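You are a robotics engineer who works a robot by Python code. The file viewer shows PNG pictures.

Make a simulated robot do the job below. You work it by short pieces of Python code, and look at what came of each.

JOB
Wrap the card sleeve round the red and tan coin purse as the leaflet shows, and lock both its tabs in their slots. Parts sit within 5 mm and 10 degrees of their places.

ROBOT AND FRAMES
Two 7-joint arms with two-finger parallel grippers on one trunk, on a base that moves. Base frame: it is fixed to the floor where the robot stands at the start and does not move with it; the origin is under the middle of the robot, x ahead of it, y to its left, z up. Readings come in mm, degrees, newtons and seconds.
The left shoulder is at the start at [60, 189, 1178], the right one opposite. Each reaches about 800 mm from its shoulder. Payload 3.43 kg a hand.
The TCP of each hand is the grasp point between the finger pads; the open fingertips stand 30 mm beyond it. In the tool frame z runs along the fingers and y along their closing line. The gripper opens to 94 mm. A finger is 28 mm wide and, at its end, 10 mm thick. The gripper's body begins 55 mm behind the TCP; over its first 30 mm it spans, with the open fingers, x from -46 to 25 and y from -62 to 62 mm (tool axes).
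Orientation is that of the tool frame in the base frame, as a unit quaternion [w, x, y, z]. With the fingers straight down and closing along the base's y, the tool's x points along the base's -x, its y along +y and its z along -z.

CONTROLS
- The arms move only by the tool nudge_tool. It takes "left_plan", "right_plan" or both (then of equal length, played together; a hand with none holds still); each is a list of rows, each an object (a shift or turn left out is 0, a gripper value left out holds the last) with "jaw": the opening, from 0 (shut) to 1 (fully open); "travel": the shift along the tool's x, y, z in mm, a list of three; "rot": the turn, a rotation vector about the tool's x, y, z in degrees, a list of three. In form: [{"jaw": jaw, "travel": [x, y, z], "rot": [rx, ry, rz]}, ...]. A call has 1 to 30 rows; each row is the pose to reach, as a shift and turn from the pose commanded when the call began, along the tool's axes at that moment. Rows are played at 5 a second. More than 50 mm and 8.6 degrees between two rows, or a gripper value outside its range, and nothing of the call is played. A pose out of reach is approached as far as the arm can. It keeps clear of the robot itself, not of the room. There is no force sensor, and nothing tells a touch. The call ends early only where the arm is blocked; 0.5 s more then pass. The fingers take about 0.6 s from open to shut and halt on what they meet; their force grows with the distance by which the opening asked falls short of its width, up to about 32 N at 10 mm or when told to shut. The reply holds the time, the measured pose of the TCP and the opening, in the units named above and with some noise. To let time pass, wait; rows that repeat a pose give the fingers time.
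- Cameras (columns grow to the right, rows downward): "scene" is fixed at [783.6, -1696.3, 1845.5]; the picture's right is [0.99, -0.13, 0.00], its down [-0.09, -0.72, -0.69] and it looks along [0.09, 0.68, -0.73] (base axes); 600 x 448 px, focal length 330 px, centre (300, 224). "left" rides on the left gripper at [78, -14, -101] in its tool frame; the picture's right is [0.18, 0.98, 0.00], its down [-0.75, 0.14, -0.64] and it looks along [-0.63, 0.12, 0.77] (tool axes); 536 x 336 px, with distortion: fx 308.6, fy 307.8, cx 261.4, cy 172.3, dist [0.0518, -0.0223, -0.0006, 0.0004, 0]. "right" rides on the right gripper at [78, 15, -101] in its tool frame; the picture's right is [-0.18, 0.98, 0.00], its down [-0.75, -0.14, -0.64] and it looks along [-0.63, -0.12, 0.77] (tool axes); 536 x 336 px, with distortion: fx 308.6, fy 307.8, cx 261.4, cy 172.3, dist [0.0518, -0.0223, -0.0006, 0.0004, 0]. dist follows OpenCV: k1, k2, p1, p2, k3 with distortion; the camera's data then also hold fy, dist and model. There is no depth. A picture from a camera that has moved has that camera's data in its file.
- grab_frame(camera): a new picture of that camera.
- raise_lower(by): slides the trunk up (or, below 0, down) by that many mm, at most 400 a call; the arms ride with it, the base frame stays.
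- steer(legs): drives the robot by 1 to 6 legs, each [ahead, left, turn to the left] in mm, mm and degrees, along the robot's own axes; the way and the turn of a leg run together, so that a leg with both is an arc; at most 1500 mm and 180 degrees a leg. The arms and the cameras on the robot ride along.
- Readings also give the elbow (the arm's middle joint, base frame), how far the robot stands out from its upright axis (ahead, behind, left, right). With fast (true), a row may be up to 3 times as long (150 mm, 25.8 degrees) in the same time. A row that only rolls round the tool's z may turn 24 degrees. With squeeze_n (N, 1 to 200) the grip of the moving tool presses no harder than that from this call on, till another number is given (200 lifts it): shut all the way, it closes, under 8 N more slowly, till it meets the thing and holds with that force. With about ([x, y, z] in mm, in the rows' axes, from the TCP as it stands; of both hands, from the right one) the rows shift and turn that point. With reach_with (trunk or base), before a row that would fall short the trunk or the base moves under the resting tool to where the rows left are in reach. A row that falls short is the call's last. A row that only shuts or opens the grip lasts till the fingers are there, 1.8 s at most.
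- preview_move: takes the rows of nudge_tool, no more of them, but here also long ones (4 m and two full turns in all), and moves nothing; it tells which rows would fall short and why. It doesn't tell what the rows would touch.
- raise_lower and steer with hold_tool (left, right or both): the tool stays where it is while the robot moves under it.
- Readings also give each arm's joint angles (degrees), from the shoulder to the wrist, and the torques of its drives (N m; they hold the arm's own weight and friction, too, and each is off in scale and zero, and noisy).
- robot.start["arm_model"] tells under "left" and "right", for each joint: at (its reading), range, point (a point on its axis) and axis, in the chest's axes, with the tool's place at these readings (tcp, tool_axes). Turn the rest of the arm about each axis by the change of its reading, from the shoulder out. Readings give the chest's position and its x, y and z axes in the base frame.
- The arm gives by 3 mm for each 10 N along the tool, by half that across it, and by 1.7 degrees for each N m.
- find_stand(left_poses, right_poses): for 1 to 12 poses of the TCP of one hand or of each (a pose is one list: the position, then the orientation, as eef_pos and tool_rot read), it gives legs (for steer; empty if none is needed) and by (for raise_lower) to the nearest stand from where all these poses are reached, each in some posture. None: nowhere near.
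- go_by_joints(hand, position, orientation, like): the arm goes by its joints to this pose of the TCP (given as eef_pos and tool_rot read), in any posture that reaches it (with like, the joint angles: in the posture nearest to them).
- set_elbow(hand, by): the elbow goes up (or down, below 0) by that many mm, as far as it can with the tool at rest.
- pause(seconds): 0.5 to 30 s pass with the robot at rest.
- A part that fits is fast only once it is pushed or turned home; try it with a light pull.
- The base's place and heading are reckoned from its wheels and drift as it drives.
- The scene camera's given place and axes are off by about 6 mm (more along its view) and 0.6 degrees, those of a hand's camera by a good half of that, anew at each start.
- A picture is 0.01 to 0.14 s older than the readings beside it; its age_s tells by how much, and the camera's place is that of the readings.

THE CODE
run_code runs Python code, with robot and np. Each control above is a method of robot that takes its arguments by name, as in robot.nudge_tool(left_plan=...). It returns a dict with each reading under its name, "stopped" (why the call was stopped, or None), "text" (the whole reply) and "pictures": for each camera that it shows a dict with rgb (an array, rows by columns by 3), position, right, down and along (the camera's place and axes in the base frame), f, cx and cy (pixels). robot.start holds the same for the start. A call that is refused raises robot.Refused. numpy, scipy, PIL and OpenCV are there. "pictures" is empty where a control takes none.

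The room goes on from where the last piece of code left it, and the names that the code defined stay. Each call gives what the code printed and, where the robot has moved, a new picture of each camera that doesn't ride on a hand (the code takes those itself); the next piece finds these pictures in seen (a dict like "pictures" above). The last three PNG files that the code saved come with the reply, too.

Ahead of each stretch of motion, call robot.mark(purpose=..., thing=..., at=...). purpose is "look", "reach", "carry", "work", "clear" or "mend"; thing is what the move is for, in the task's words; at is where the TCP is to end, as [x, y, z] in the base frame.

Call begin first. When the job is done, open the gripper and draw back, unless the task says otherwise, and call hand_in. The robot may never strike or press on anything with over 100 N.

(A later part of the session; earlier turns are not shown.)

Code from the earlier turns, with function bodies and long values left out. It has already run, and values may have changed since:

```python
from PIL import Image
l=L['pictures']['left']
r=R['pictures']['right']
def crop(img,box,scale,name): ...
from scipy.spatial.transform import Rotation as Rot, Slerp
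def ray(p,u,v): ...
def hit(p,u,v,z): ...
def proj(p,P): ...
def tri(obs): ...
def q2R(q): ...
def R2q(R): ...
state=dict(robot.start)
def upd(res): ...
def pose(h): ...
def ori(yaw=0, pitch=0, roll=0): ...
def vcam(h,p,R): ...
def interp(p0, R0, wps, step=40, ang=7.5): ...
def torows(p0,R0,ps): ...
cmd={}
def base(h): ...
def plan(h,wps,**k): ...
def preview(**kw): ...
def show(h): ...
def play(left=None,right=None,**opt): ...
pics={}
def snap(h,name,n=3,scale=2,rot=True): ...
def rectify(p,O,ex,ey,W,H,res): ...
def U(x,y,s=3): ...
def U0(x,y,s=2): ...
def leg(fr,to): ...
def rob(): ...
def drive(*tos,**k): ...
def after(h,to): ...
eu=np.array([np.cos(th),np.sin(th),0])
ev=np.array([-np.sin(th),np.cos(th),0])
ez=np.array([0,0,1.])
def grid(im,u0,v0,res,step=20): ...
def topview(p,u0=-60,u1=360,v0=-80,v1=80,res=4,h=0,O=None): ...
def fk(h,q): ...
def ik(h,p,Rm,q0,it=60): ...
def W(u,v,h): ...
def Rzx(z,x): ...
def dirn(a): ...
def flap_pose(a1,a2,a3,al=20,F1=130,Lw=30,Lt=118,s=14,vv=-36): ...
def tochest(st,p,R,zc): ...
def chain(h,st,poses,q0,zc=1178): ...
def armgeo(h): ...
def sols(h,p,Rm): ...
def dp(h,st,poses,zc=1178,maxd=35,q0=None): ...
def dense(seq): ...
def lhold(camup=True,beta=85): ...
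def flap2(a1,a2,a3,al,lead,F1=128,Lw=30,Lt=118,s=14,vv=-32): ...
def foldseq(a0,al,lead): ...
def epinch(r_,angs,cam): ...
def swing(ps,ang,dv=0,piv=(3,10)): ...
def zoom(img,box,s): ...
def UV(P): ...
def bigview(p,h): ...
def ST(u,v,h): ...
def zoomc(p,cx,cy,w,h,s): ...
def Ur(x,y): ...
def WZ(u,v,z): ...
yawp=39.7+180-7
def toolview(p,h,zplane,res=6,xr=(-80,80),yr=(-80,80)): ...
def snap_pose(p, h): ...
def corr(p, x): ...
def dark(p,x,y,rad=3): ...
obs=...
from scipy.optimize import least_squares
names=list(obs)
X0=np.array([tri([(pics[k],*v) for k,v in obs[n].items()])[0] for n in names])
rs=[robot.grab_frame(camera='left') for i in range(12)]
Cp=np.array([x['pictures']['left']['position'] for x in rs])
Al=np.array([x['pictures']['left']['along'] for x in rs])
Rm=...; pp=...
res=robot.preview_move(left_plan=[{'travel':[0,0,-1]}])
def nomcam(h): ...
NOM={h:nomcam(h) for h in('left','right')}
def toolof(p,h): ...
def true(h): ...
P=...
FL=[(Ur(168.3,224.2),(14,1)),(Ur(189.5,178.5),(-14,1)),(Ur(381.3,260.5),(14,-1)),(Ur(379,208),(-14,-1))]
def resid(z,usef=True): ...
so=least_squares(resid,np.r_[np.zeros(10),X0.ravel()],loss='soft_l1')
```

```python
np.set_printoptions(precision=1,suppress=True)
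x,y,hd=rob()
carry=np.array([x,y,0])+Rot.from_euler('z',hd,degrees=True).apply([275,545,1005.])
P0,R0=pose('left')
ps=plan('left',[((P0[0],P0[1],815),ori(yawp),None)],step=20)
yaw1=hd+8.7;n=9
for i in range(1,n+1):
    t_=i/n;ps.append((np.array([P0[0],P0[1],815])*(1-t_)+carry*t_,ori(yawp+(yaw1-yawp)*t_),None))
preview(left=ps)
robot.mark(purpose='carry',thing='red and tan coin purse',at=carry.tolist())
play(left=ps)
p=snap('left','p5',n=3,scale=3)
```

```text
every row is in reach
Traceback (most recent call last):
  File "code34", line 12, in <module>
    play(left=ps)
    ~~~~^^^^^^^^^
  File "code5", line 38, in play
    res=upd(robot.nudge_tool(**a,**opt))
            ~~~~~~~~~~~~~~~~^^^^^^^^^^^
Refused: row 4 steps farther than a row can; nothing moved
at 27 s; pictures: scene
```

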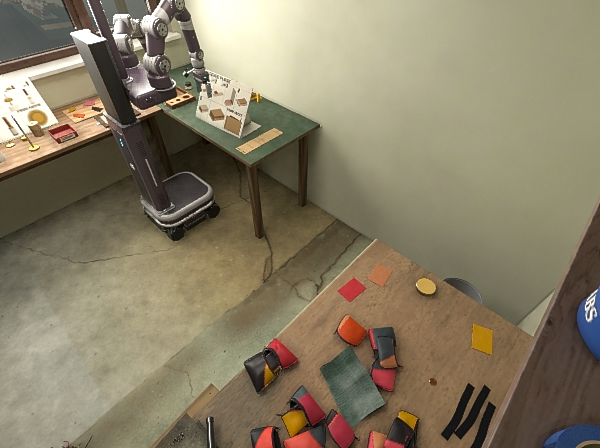

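```python
ps=plan('left',[((P0[0],P0[1],812),ori(yawp),None,3),(carry,ori(yaw1),None)],ang=8.3);print(len(ps))
robot.mark(purpose='carry',thing='red and tan coin purse',at=carry.tolist())
play(left=ps)
p=snap('left','p5',n=3,scale=3)
```

```text
23
left [   5.   794.2 1004.6] z [   0.3    0.8 -100. ] y [-73.3  68.    0.3] w 73.4 q [59.7, 19.2, 38.3, 80.7, 0.4, 41.5, -51.0]
   err [-0.2 -1.1 -0.4] [ 0.5 -0.2 -0.2]
at 33 s; pictures: scene, p5.png
```

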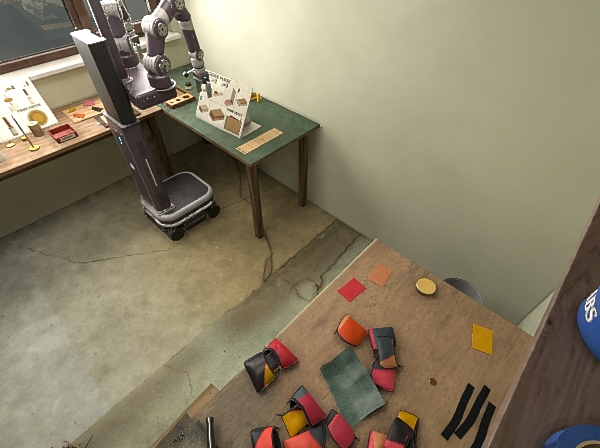

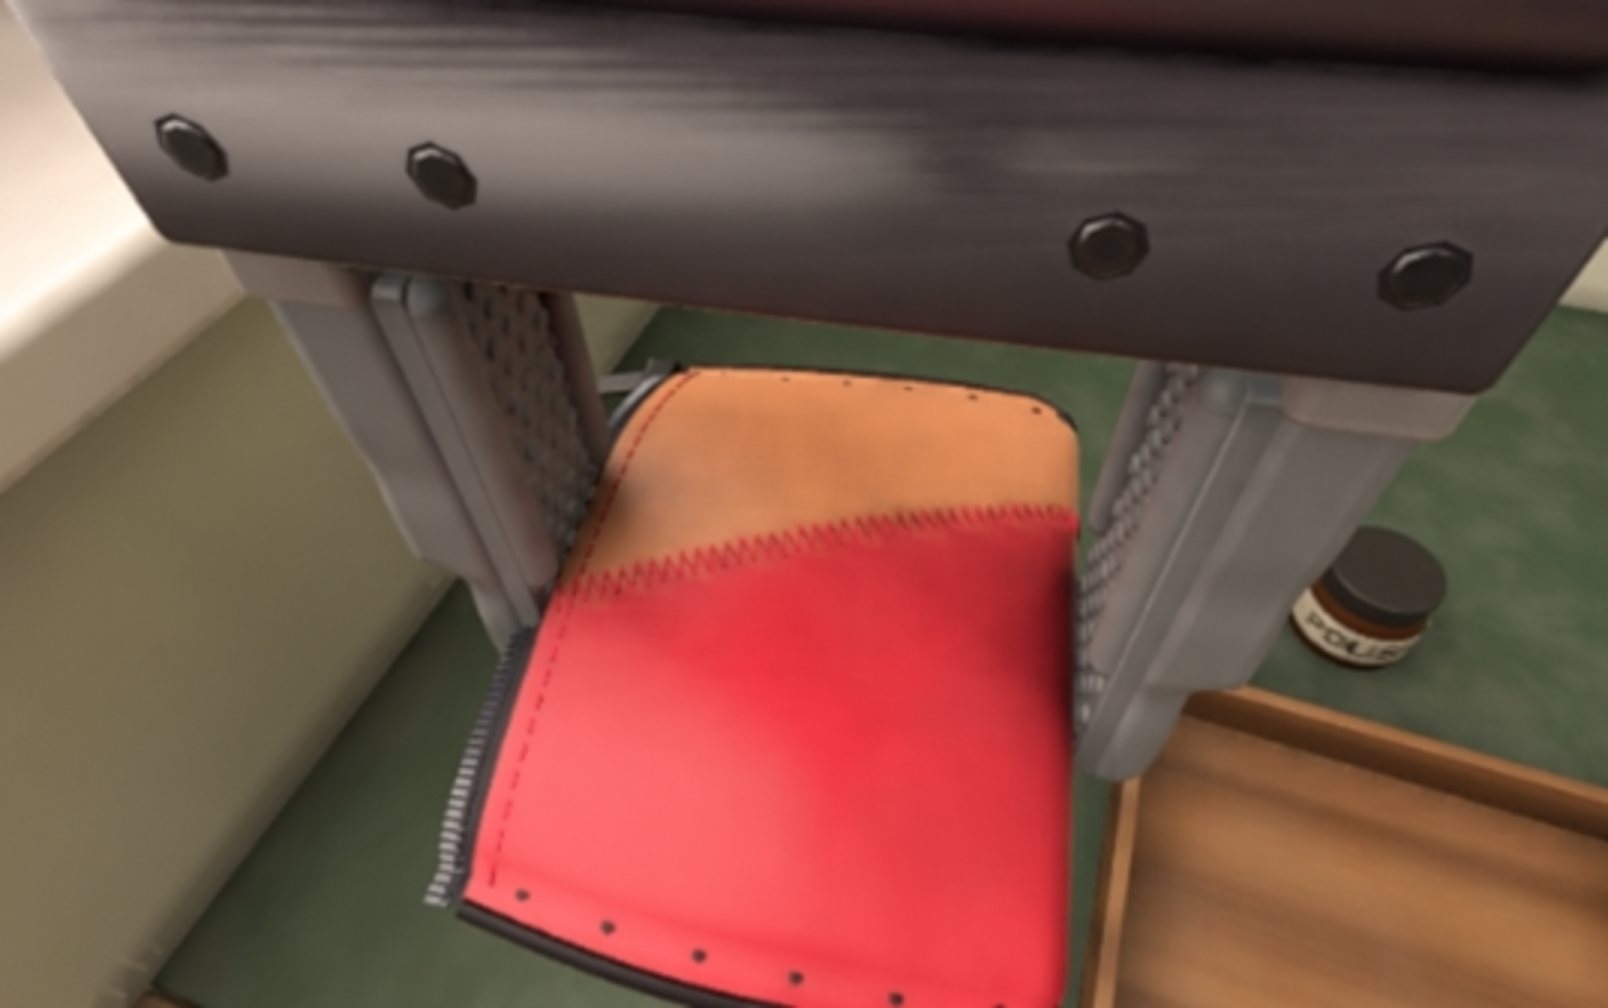

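```python
to=ST(-375,-335,25)
robot.mark(purpose='carry',thing='red and tan coin purse',at=after('left',to))
drive(ST(-415,40,33),to)
snap('left','s1',n=5,scale=3);snap('right','rt5',n=3,scale=2);sc=snap('scene','sc5',n=3)
show('left');show('right')
```

```text
legs [[-137.6516944363279, -483.04486866700523, -5.600000000000001], [109.01802782734998, -361.34658914110764, -8.0]] -> [560.6, -527.9, 24.4] None [370.0, 256.0, 599.0, 266.0]
left [ 584.4   78.6 1005.5] z [   0.     0.6 -100. ] y [-55.   83.5   0.5] w 73.4 q [59.5, 19.4, 38.1, 80.4, -0.1, 41.7, -50.4]
right [ 913.2 -516.8  943.5] z [  -0.2   -0.  -100. ] y [-41.4  91.    0. ] w 94.1 q [-11.9, 17.7, 31.7, 121.3, 0.0, 9.3, 11.9]
at 38 s; pictures: scene, s1.png, rt5.png, sc5.png
```

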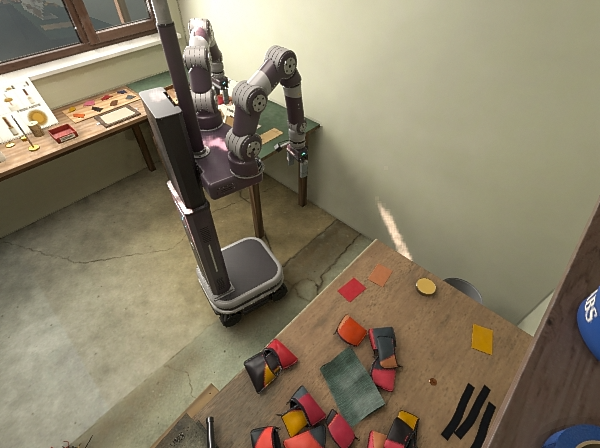

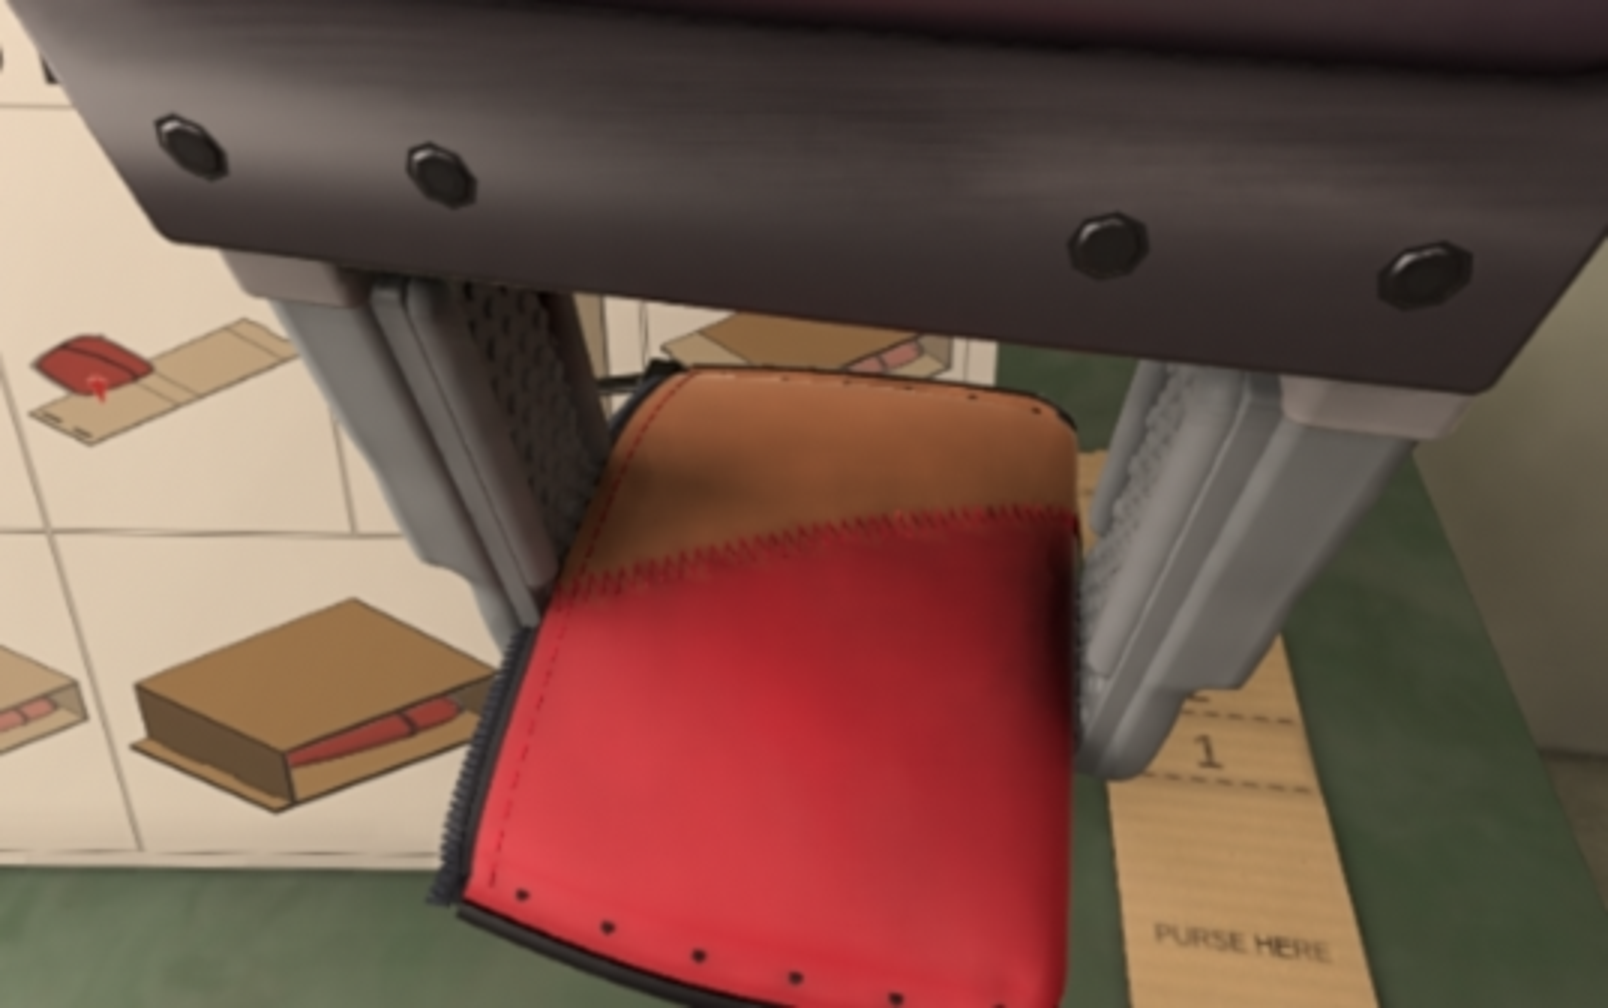

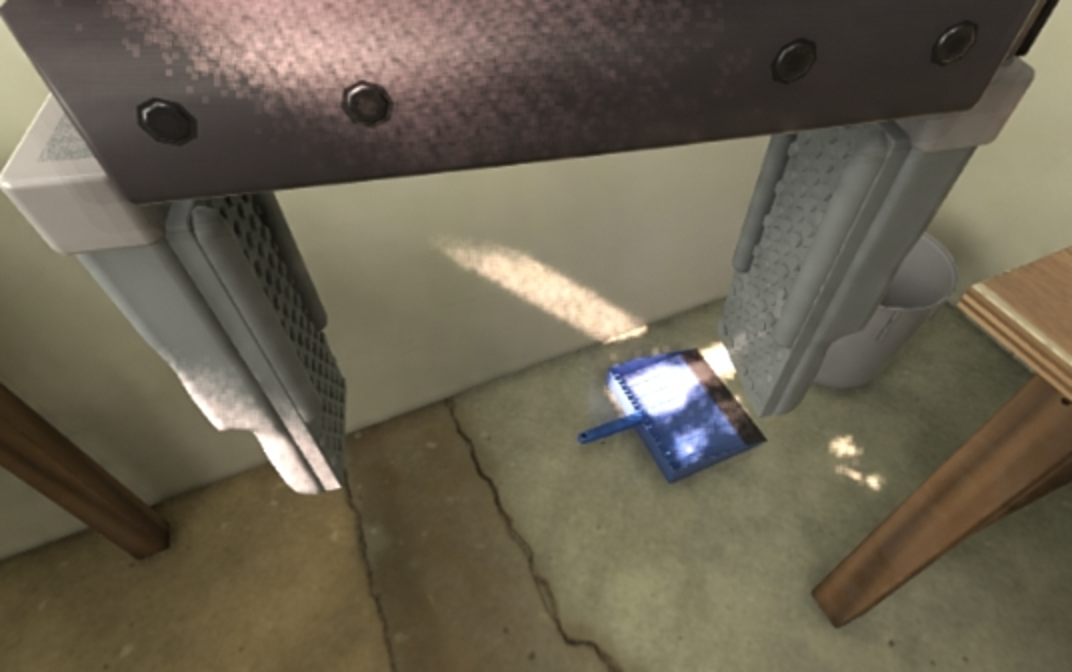

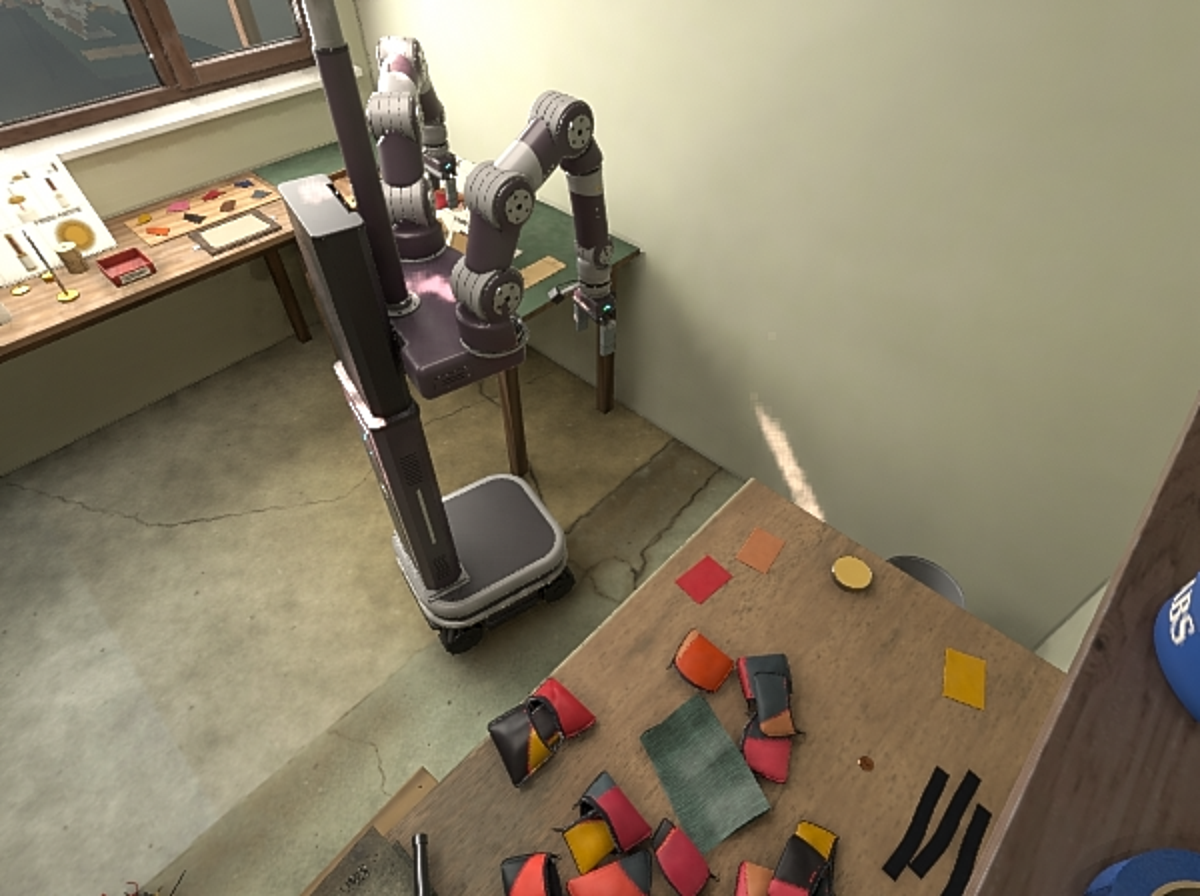

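```python
O0=np.array([646,-40,730.]);ZT=730
Image.fromarray(np.vstack([topview(pics['s1'],v0=-160,v1=120,h=1.5),topview(pics['lf2'],v0=-160,v1=60,h=1.5)])).save('a.png')
Image.fromarray(zoom(pics['sc5']['rgb'],(262,115,332,185),14)).save('b.png')
print(UV(pose('left')[0]),UV([*rob()[:2],0]),UV(pose('right')[0]))
```

```text
[ 28.4 130.6 275.5] [-377.4 -320.8 -730. ] [ -99.  -537.5  213.5]
at 38 s; pictures: a.png, b.png
```

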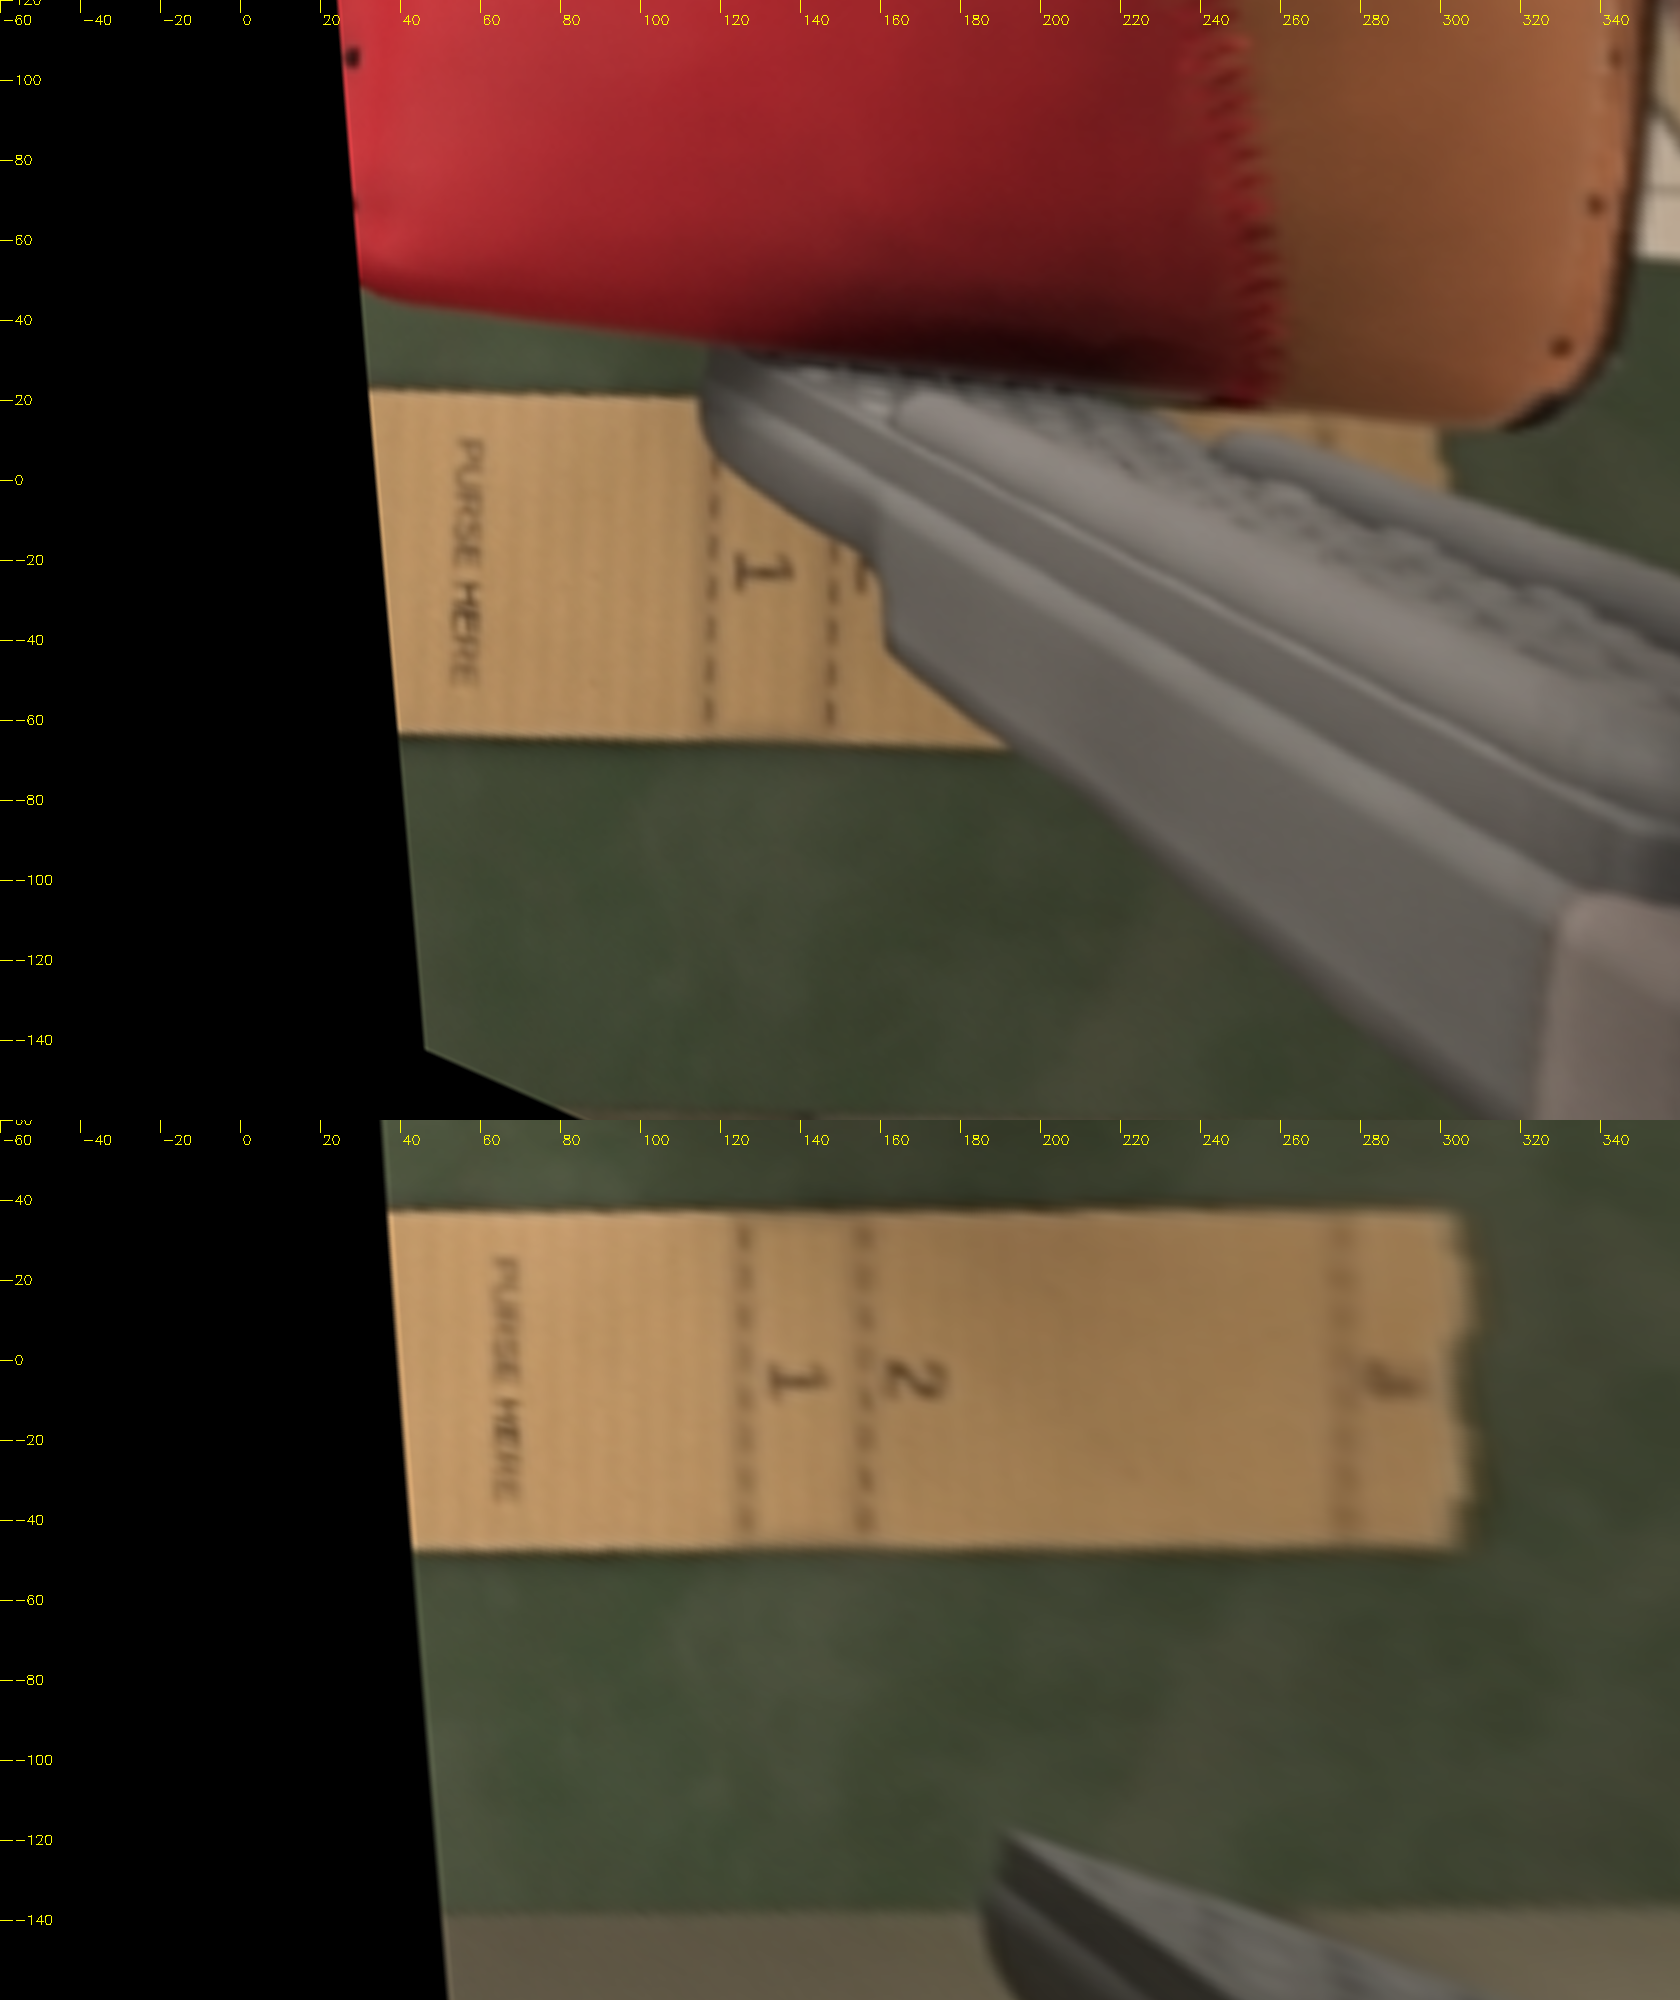

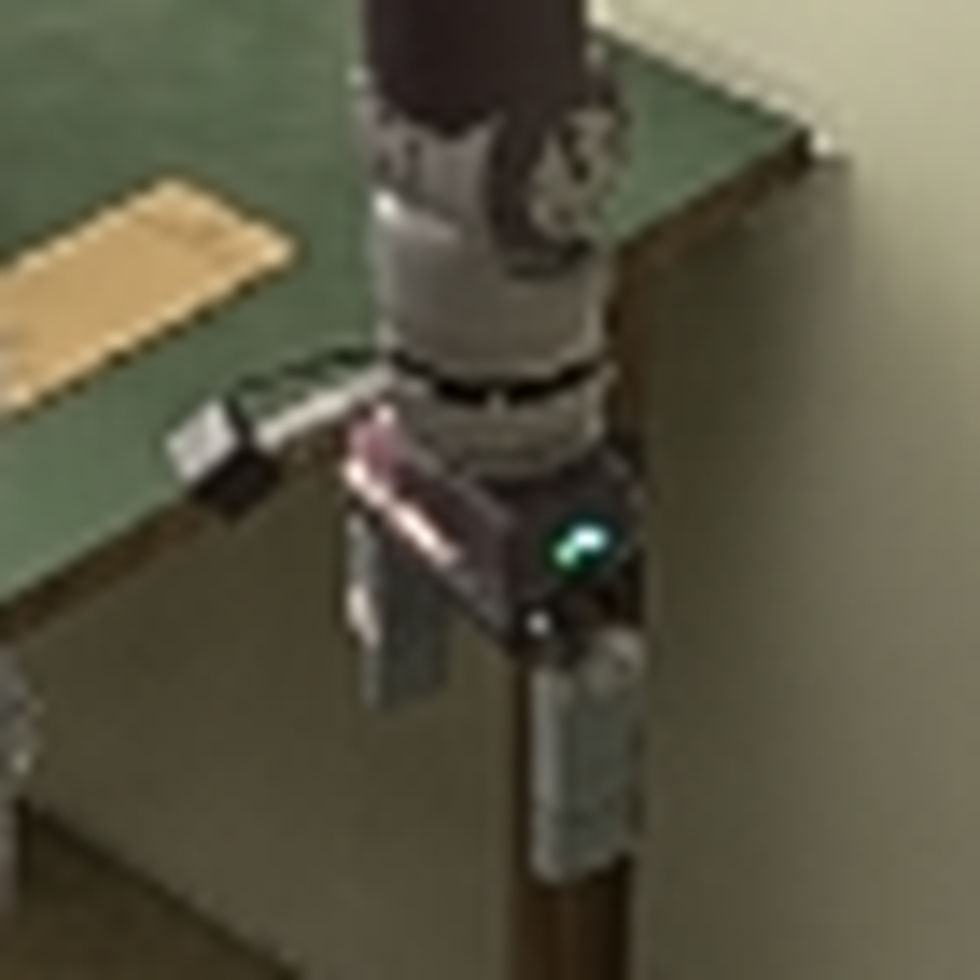

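```python
def setframe(P,heading):
    global O0,eu,ev
    t_=np.radians(heading);eu=np.array([np.cos(t_),np.sin(t_),0]);ev=np.array([-np.sin(t_),np.cos(t_),0]);O0=np.array([P[0],P[1],ZT])
F1c=W(118,-21.8,0);setframe(F1c,38.3);setframe(F1c-131*eu,38.3);print(O0,UV([*rob()[:2],0]))
def flap2(a1,a2,a3,al,lead=False,F1=131,Lw=30.3,Lt=120.5,s=14,vv=-36):
    c=W(F1,vv,1.5)+Lw*dirn(a1)+Lt*dirn(a1+a2);f=dirn(a1+a2+a3);tip=c+s*f
    al=np.radians(al);z=np.cos(al)*ev+np.sin(al)*f
    return tip-30*z,Rzx(z,f if lead else -f)
st=tuple(rob());Rv=Rzx(-ez,-eu);lip=(W(-8,0,32),Rv)
for ang,dv in((-17,-20),(-21,0),(-12,-45),(0,-105)):
  for al in(25,):
    sqR=swing(foldseq(0,al,False),ang,dv)
    sqL=dense([(W(70,5,100),Rv),(W(70,5,33),Rv),(W(40,5,70),Rv),lip,swing([lip],ang,dv)[0],swing([(W(15,0,70),Rv)],ang,dv)[0]])
    print(ang,dv,al,[(zc,round(float(dp('right',st,sqR,zc,maxd=40)[0])),round(float(dp('left',st,sqL,zc)[0]))) for zc in(960,990,1020,1050,1080)])
print(dp('right',st,swing(foldseq(0,25,False),-17,-20),1010,maxd=40)[1].round(0))
```

```text
[647.9 -62.6 730. ] [-356.9 -311.1 -730. ]
-17 -20 25 [(960, 16, 17), (990, 14, 23), (1020, 13, 29), (1050, 11, 32), (1080, -1, 35)]
-21 0 25 [(960, 12, 17), (990, 12, 23), (1020, 9, 29), (1050, 9, 32), (1080, -1, 35)]
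-12 -45 25 [(960, 19, 17), (990, 16, 23), (1020, 15, 28), (1050, -1, 32), (1080, -1, 35)]
0 -105 25 [(960, -1, 17), (990, -1, 23), (1020, -1, 28), (1050, -1, 31), (1080, -1, 34)]
[[ -37.   95.    9.   38.  -31.  -56.  108.]
 [ -37.   87.   19.   36.  -29.  -62.   94.]
 [ -38.   83.   18.   44.  -28.  -71.   79.]
 [ -38.   75.   29.   41.  -30.  -77.   65.]
 [ -39.   68.   39.   38.  -32.  -82.   52.]
 [ -41.   62.   48.   35.  -35.  -86.   38.]
 [ -42.   58.   56.   31.  -40.  -89.   24.]
 [ -43.   56.   60.   29.  -45.  -90.   10.]
 [ -44.   55.   63.   26.  -51.  -90.   -4.]
 [ -45.   56.   60.   32.  -56.  -90.  -20.]
 [ -45.   60.   48.   46.  -61.  -90.  -39.]
 [ -45.   55.   53.   43.  -68.  -83.  -54.]
 [ -45.   48.   62.   38.  -72.  -74.  -69.]
 [ -46.   43.   64.   41.  -73.  -67.  -84.]
 [ -48.   42.   53.   59.  -68.  -60. -107.]
 [ -50.   33.   67.   51.  -63.  -51. -123.]
 [ -53.   32.   68.   55.  -52.  -47. -145.]
 [ -55.   28.   81.   42.  -45.  -42. -158.]]
at 38 s; pictures: none, as the robot has not moved
```

```python
robot.mark(purpose='carry',thing='red and tan coin purse',at=(pose('left')[0]-ez*175).tolist())
res=upd(robot.raise_lower(by=-175));cmd.clear();print(res['stopped'],state['chest position']);show('left');show('right')
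snap('left','s2',n=5,scale=3)
Image.fromarray(np.vstack([topview(pics['s1'],v0=-80,v1=60,h=1.5),topview(pics['s2'],v0=-80,v1=60,h=1.5)])).save('a.png')
```

```text
None [562.8, -527.7, 1008.2]
left [583.8  79.  829.5] z [   0.1    0.4 -100. ] y [-55.   83.5   0.3] w 73.4 q [59.4, 19.5, 38.3, 80.2, -0.1, 41.7, -50.4]
right [ 912.3 -517.2  769.2] z [   0.    -0.2 -100. ] y [-41.4  91.   -0.2] w 94.1 q [-12.0, 17.7, 32.2, 120.9, -0.1, 9.3, 12.0]
at 41 s; pictures: scene, s2.png, a.png
```

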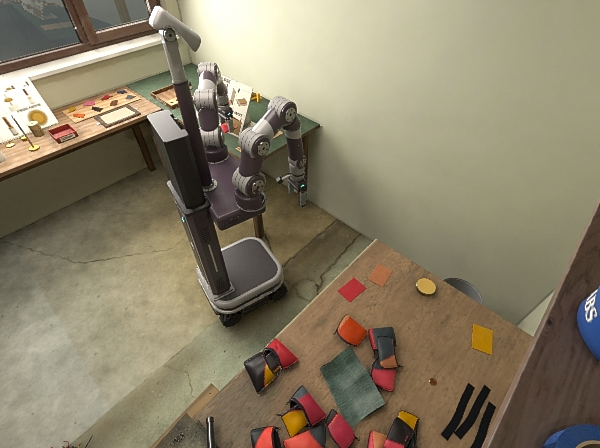

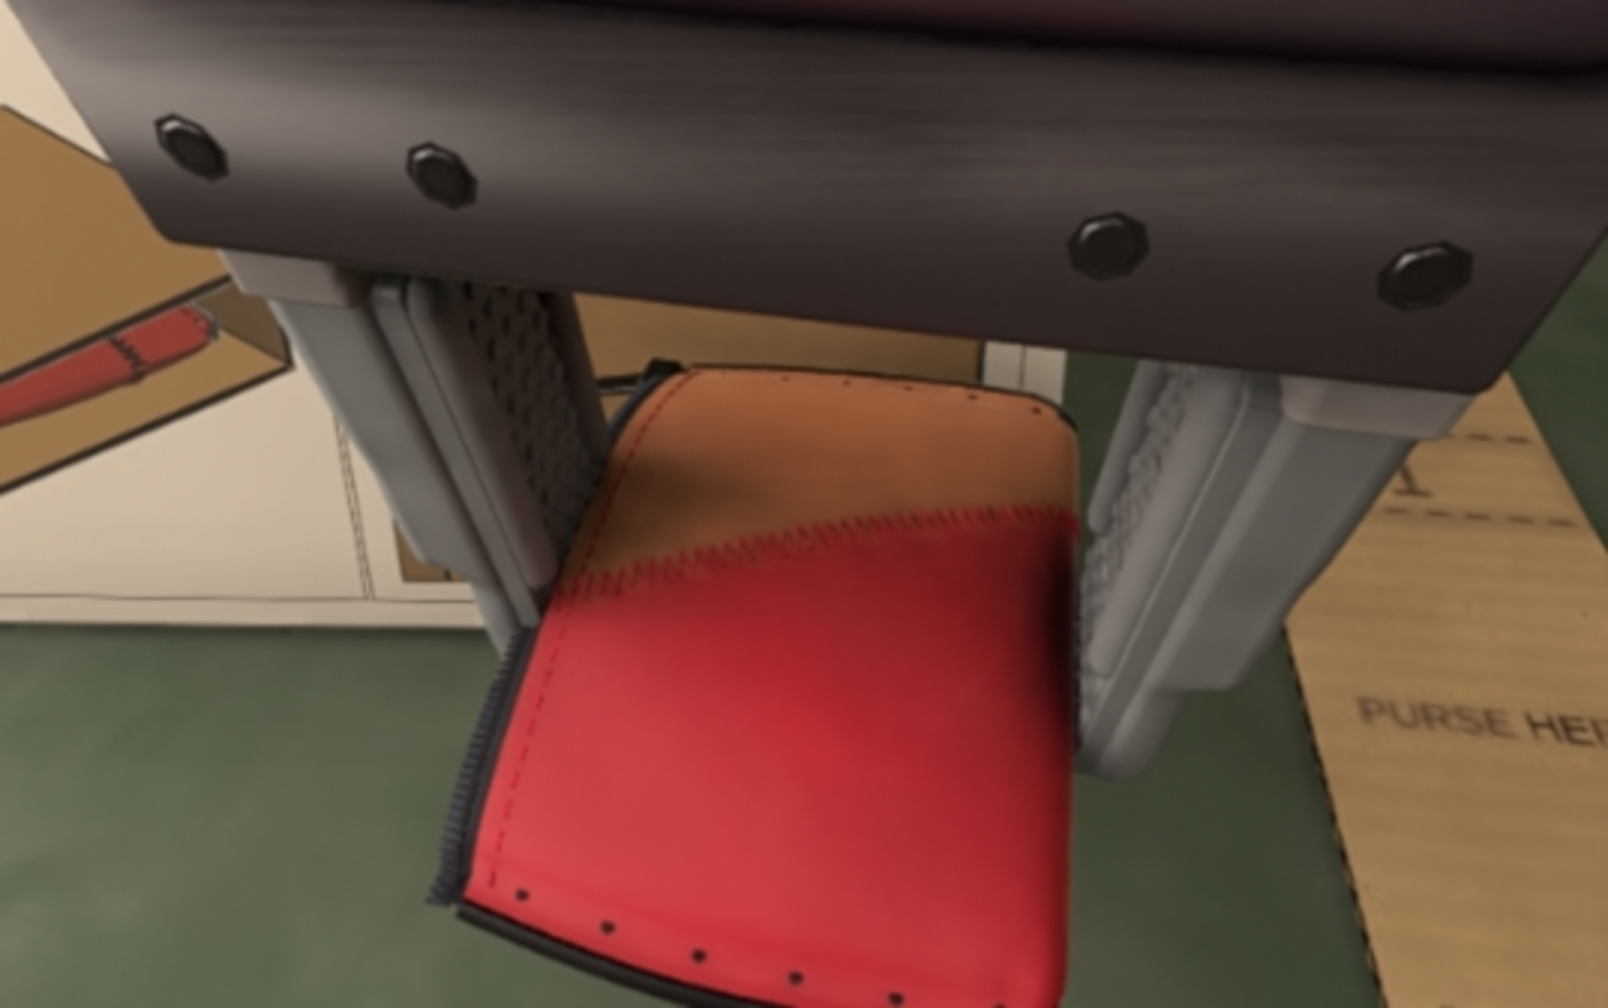

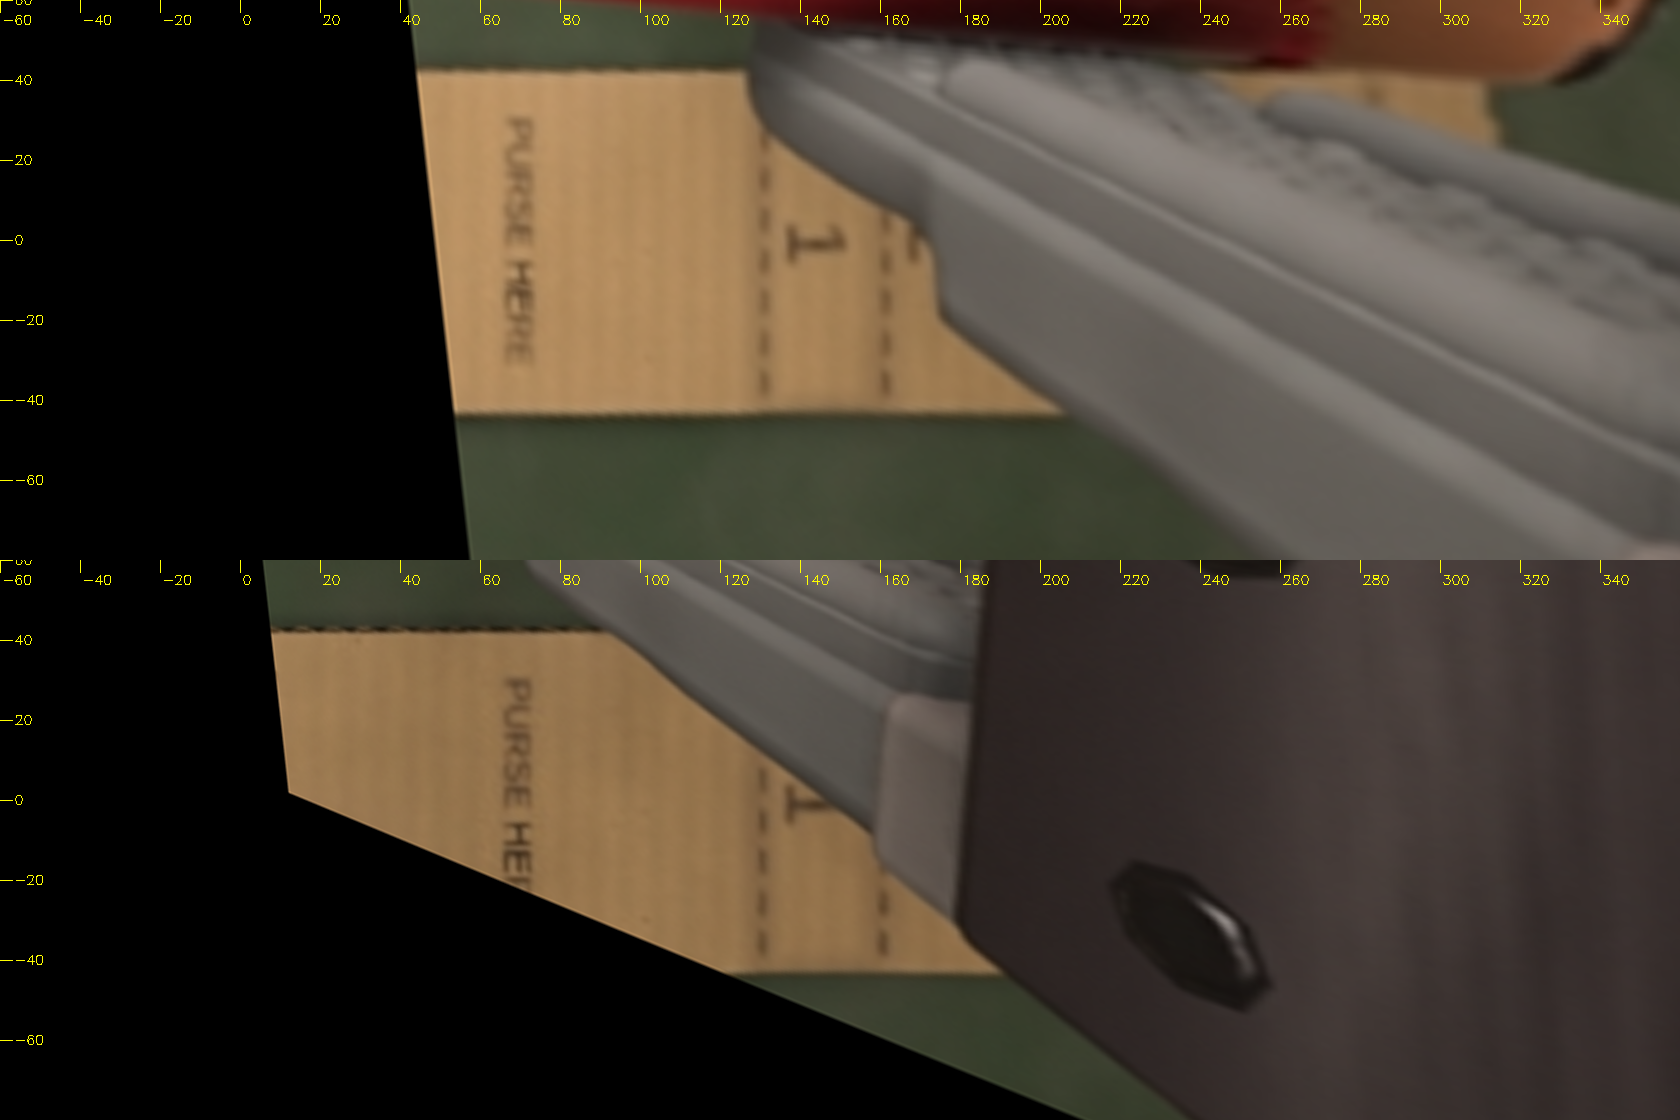

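```python
a=pics['lf2']
Image.fromarray(np.hstack([zoomc(a,178,255,140,110,8),])).save('a.png')
Image.fromarray(np.hstack([zoomc(pics['lf1'],420,285,170,100,8)])).save('b.png')
o2={'ring':{'p1':Ur(272.6,186),'p2':U(623,487),'p3':U(590,392)},'zend':{'p1':Ur(251.2,293.5),'p2':U(506,969),'p3':U(429,909)},'r0':obs['r0'],'t4':{k:v for k,v in obs['t4'].items() if k!='lf4'},'t5':obs['t5'],'r3':obs['r3']}
P3,R3=toolof(pics['p3'],'left')
for n,o in o2.items():
    X,er=tri([(pics[k],*v) for k,v in o.items() if k!='p2']);print(n,X[2].round(1),np.round(er,1),'tool',R3.inv().apply(X-P3))
P4,R4=toolof(pics['p4'],'left')
for n,px in dict(zend=U(426,903),r0=U(522,895),r1=U(607,928),r2=U(699,956),r3=U(796,977),r4=U(896,999),t4=U(972,397),t5=U(1036,410),slider=U(650,360),bot1=U(1079,450),bot2=U(1069,900)).items():
    print(n,[hit(NOM['left'],*px,z)[:2].round(1).tolist() for z in(15,19)])
```

```text
ring 734.9 [0.6 0.6] tool [-41.9  53.1  24.5]
zend 743.7 [0.1 0.1] tool [53.8 36.9 15.7]
r0 745.8 [0.2 0.2] tool [51.4 25.4 13.7]
t4 739.8 [0.5 0.5] tool [-47.4 -20.9  19.5]
t5 738.5 [0.4 0.4] tool [-47.1 -32.8  20.8]
r3 749.5 [0. 0.] tool [55.3 -7.9  9.9]
zend [[53.3, 37.3], [52.4, 39.1]]
r0 [[50.5, 26.6], [49.6, 28.0]]
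r1 [[52.2, 15.6], [51.3, 16.6]]
r2 [[53.2, 4.3], [52.3, 5.0]]
r3 [[53.2, -7.0], [52.4, -6.7]]
r4 [[53.3, -18.3], [52.5, -18.4]]
t4 [[-43.6, -18.9], [-47.8, -19.1]]
t5 [[-42.4, -30.2], [-46.5, -30.7]]
slider [[-42.4, 40.2], [-46.5, 42.1]]
bot1 [[-34.1, -37.6], [-37.9, -38.4]]
bot2 [[39.3, -36.9], [37.9, -37.7]]
at 41 s; pictures: a.png, b.png
```

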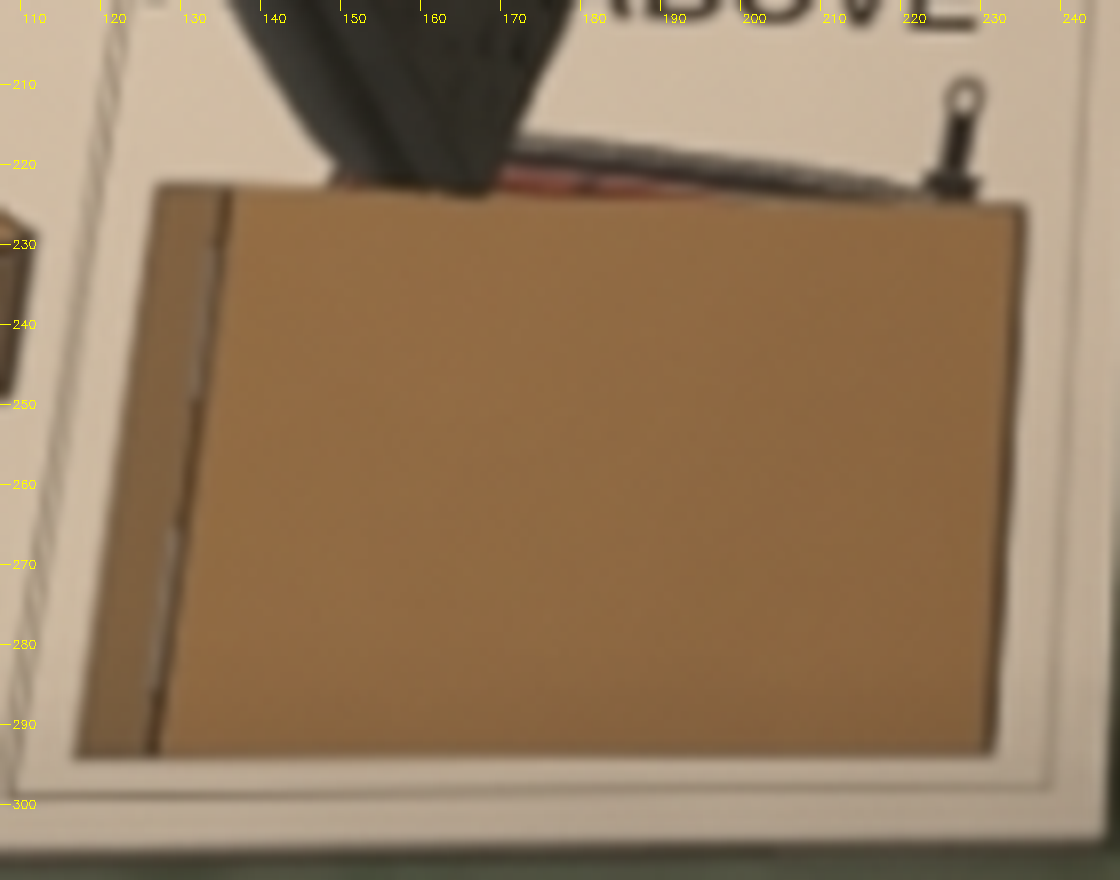

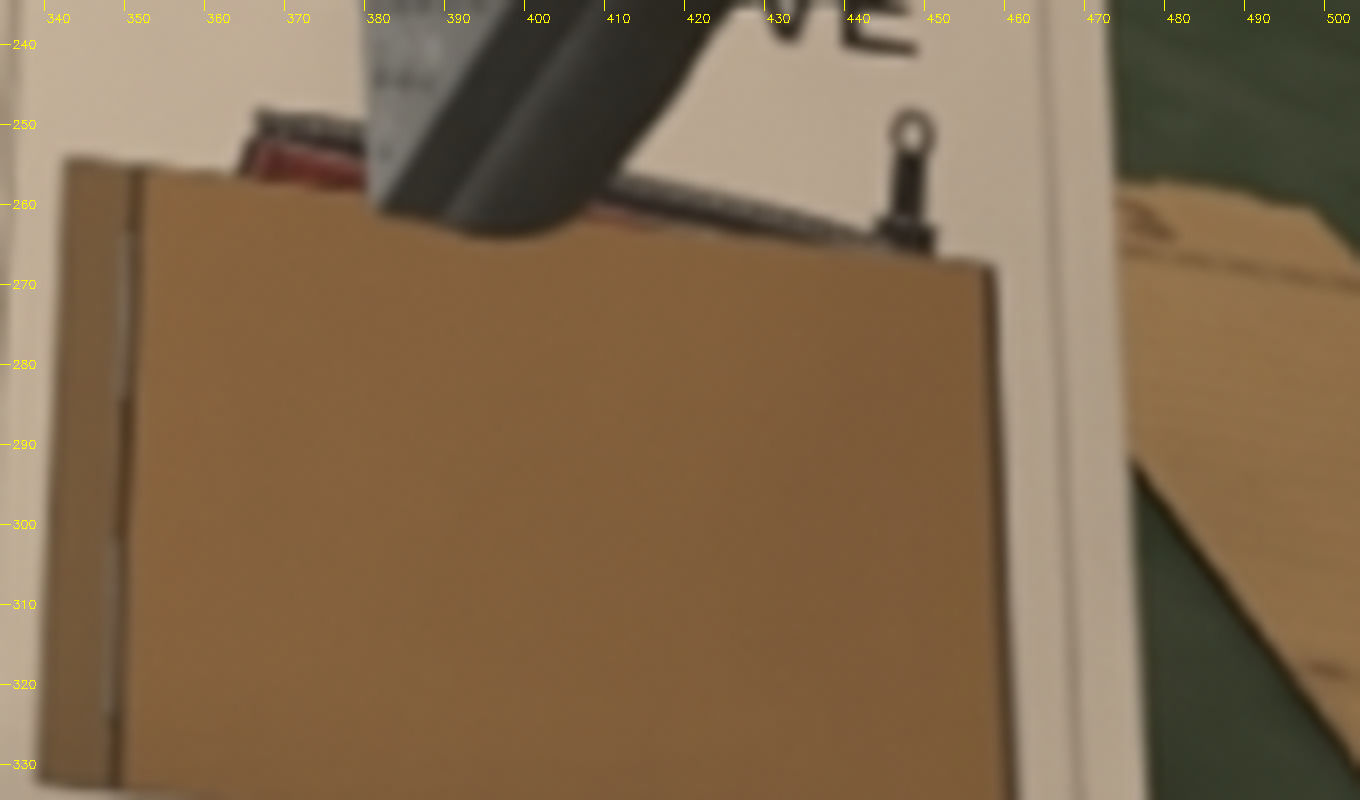

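```python
Rp=ori(38.3-5.5)
robot.mark(purpose='carry',thing='red and tan coin purse',at=W(73.5,10,33.5).tolist())
play(left=plan('left',[(W(58,50,80),Rp,None),(W(71,17,60),Rp,None),(W(73.5,10,42),Rp,None)],step=30))
p=snap('left','s3',n=5,scale=3)
P,R=toolof(p,'left');print(UV(P),UV(pose('left')[0]))
Image.fromarray(topview(p,u0=0,u1=180,v0=-80,v1=80,h=1.5,res=7)).save('a.png')
```

```text
left [699.5  -8.1 771.7] z [   0.1   -0.2 -100. ] y [-54.3  84.   -0.2] w 73.4 q [39.4, 17.0, 46.5, 88.6, 0.3, 27.9, -31.1]
   err [ 0.1  1.1 -0.3] [-0.1 -0.   0.1]
[73.4 10.4 41. ] [74.3 10.8 41.7]
at 43 s; pictures: scene, s3.png, a.png
```

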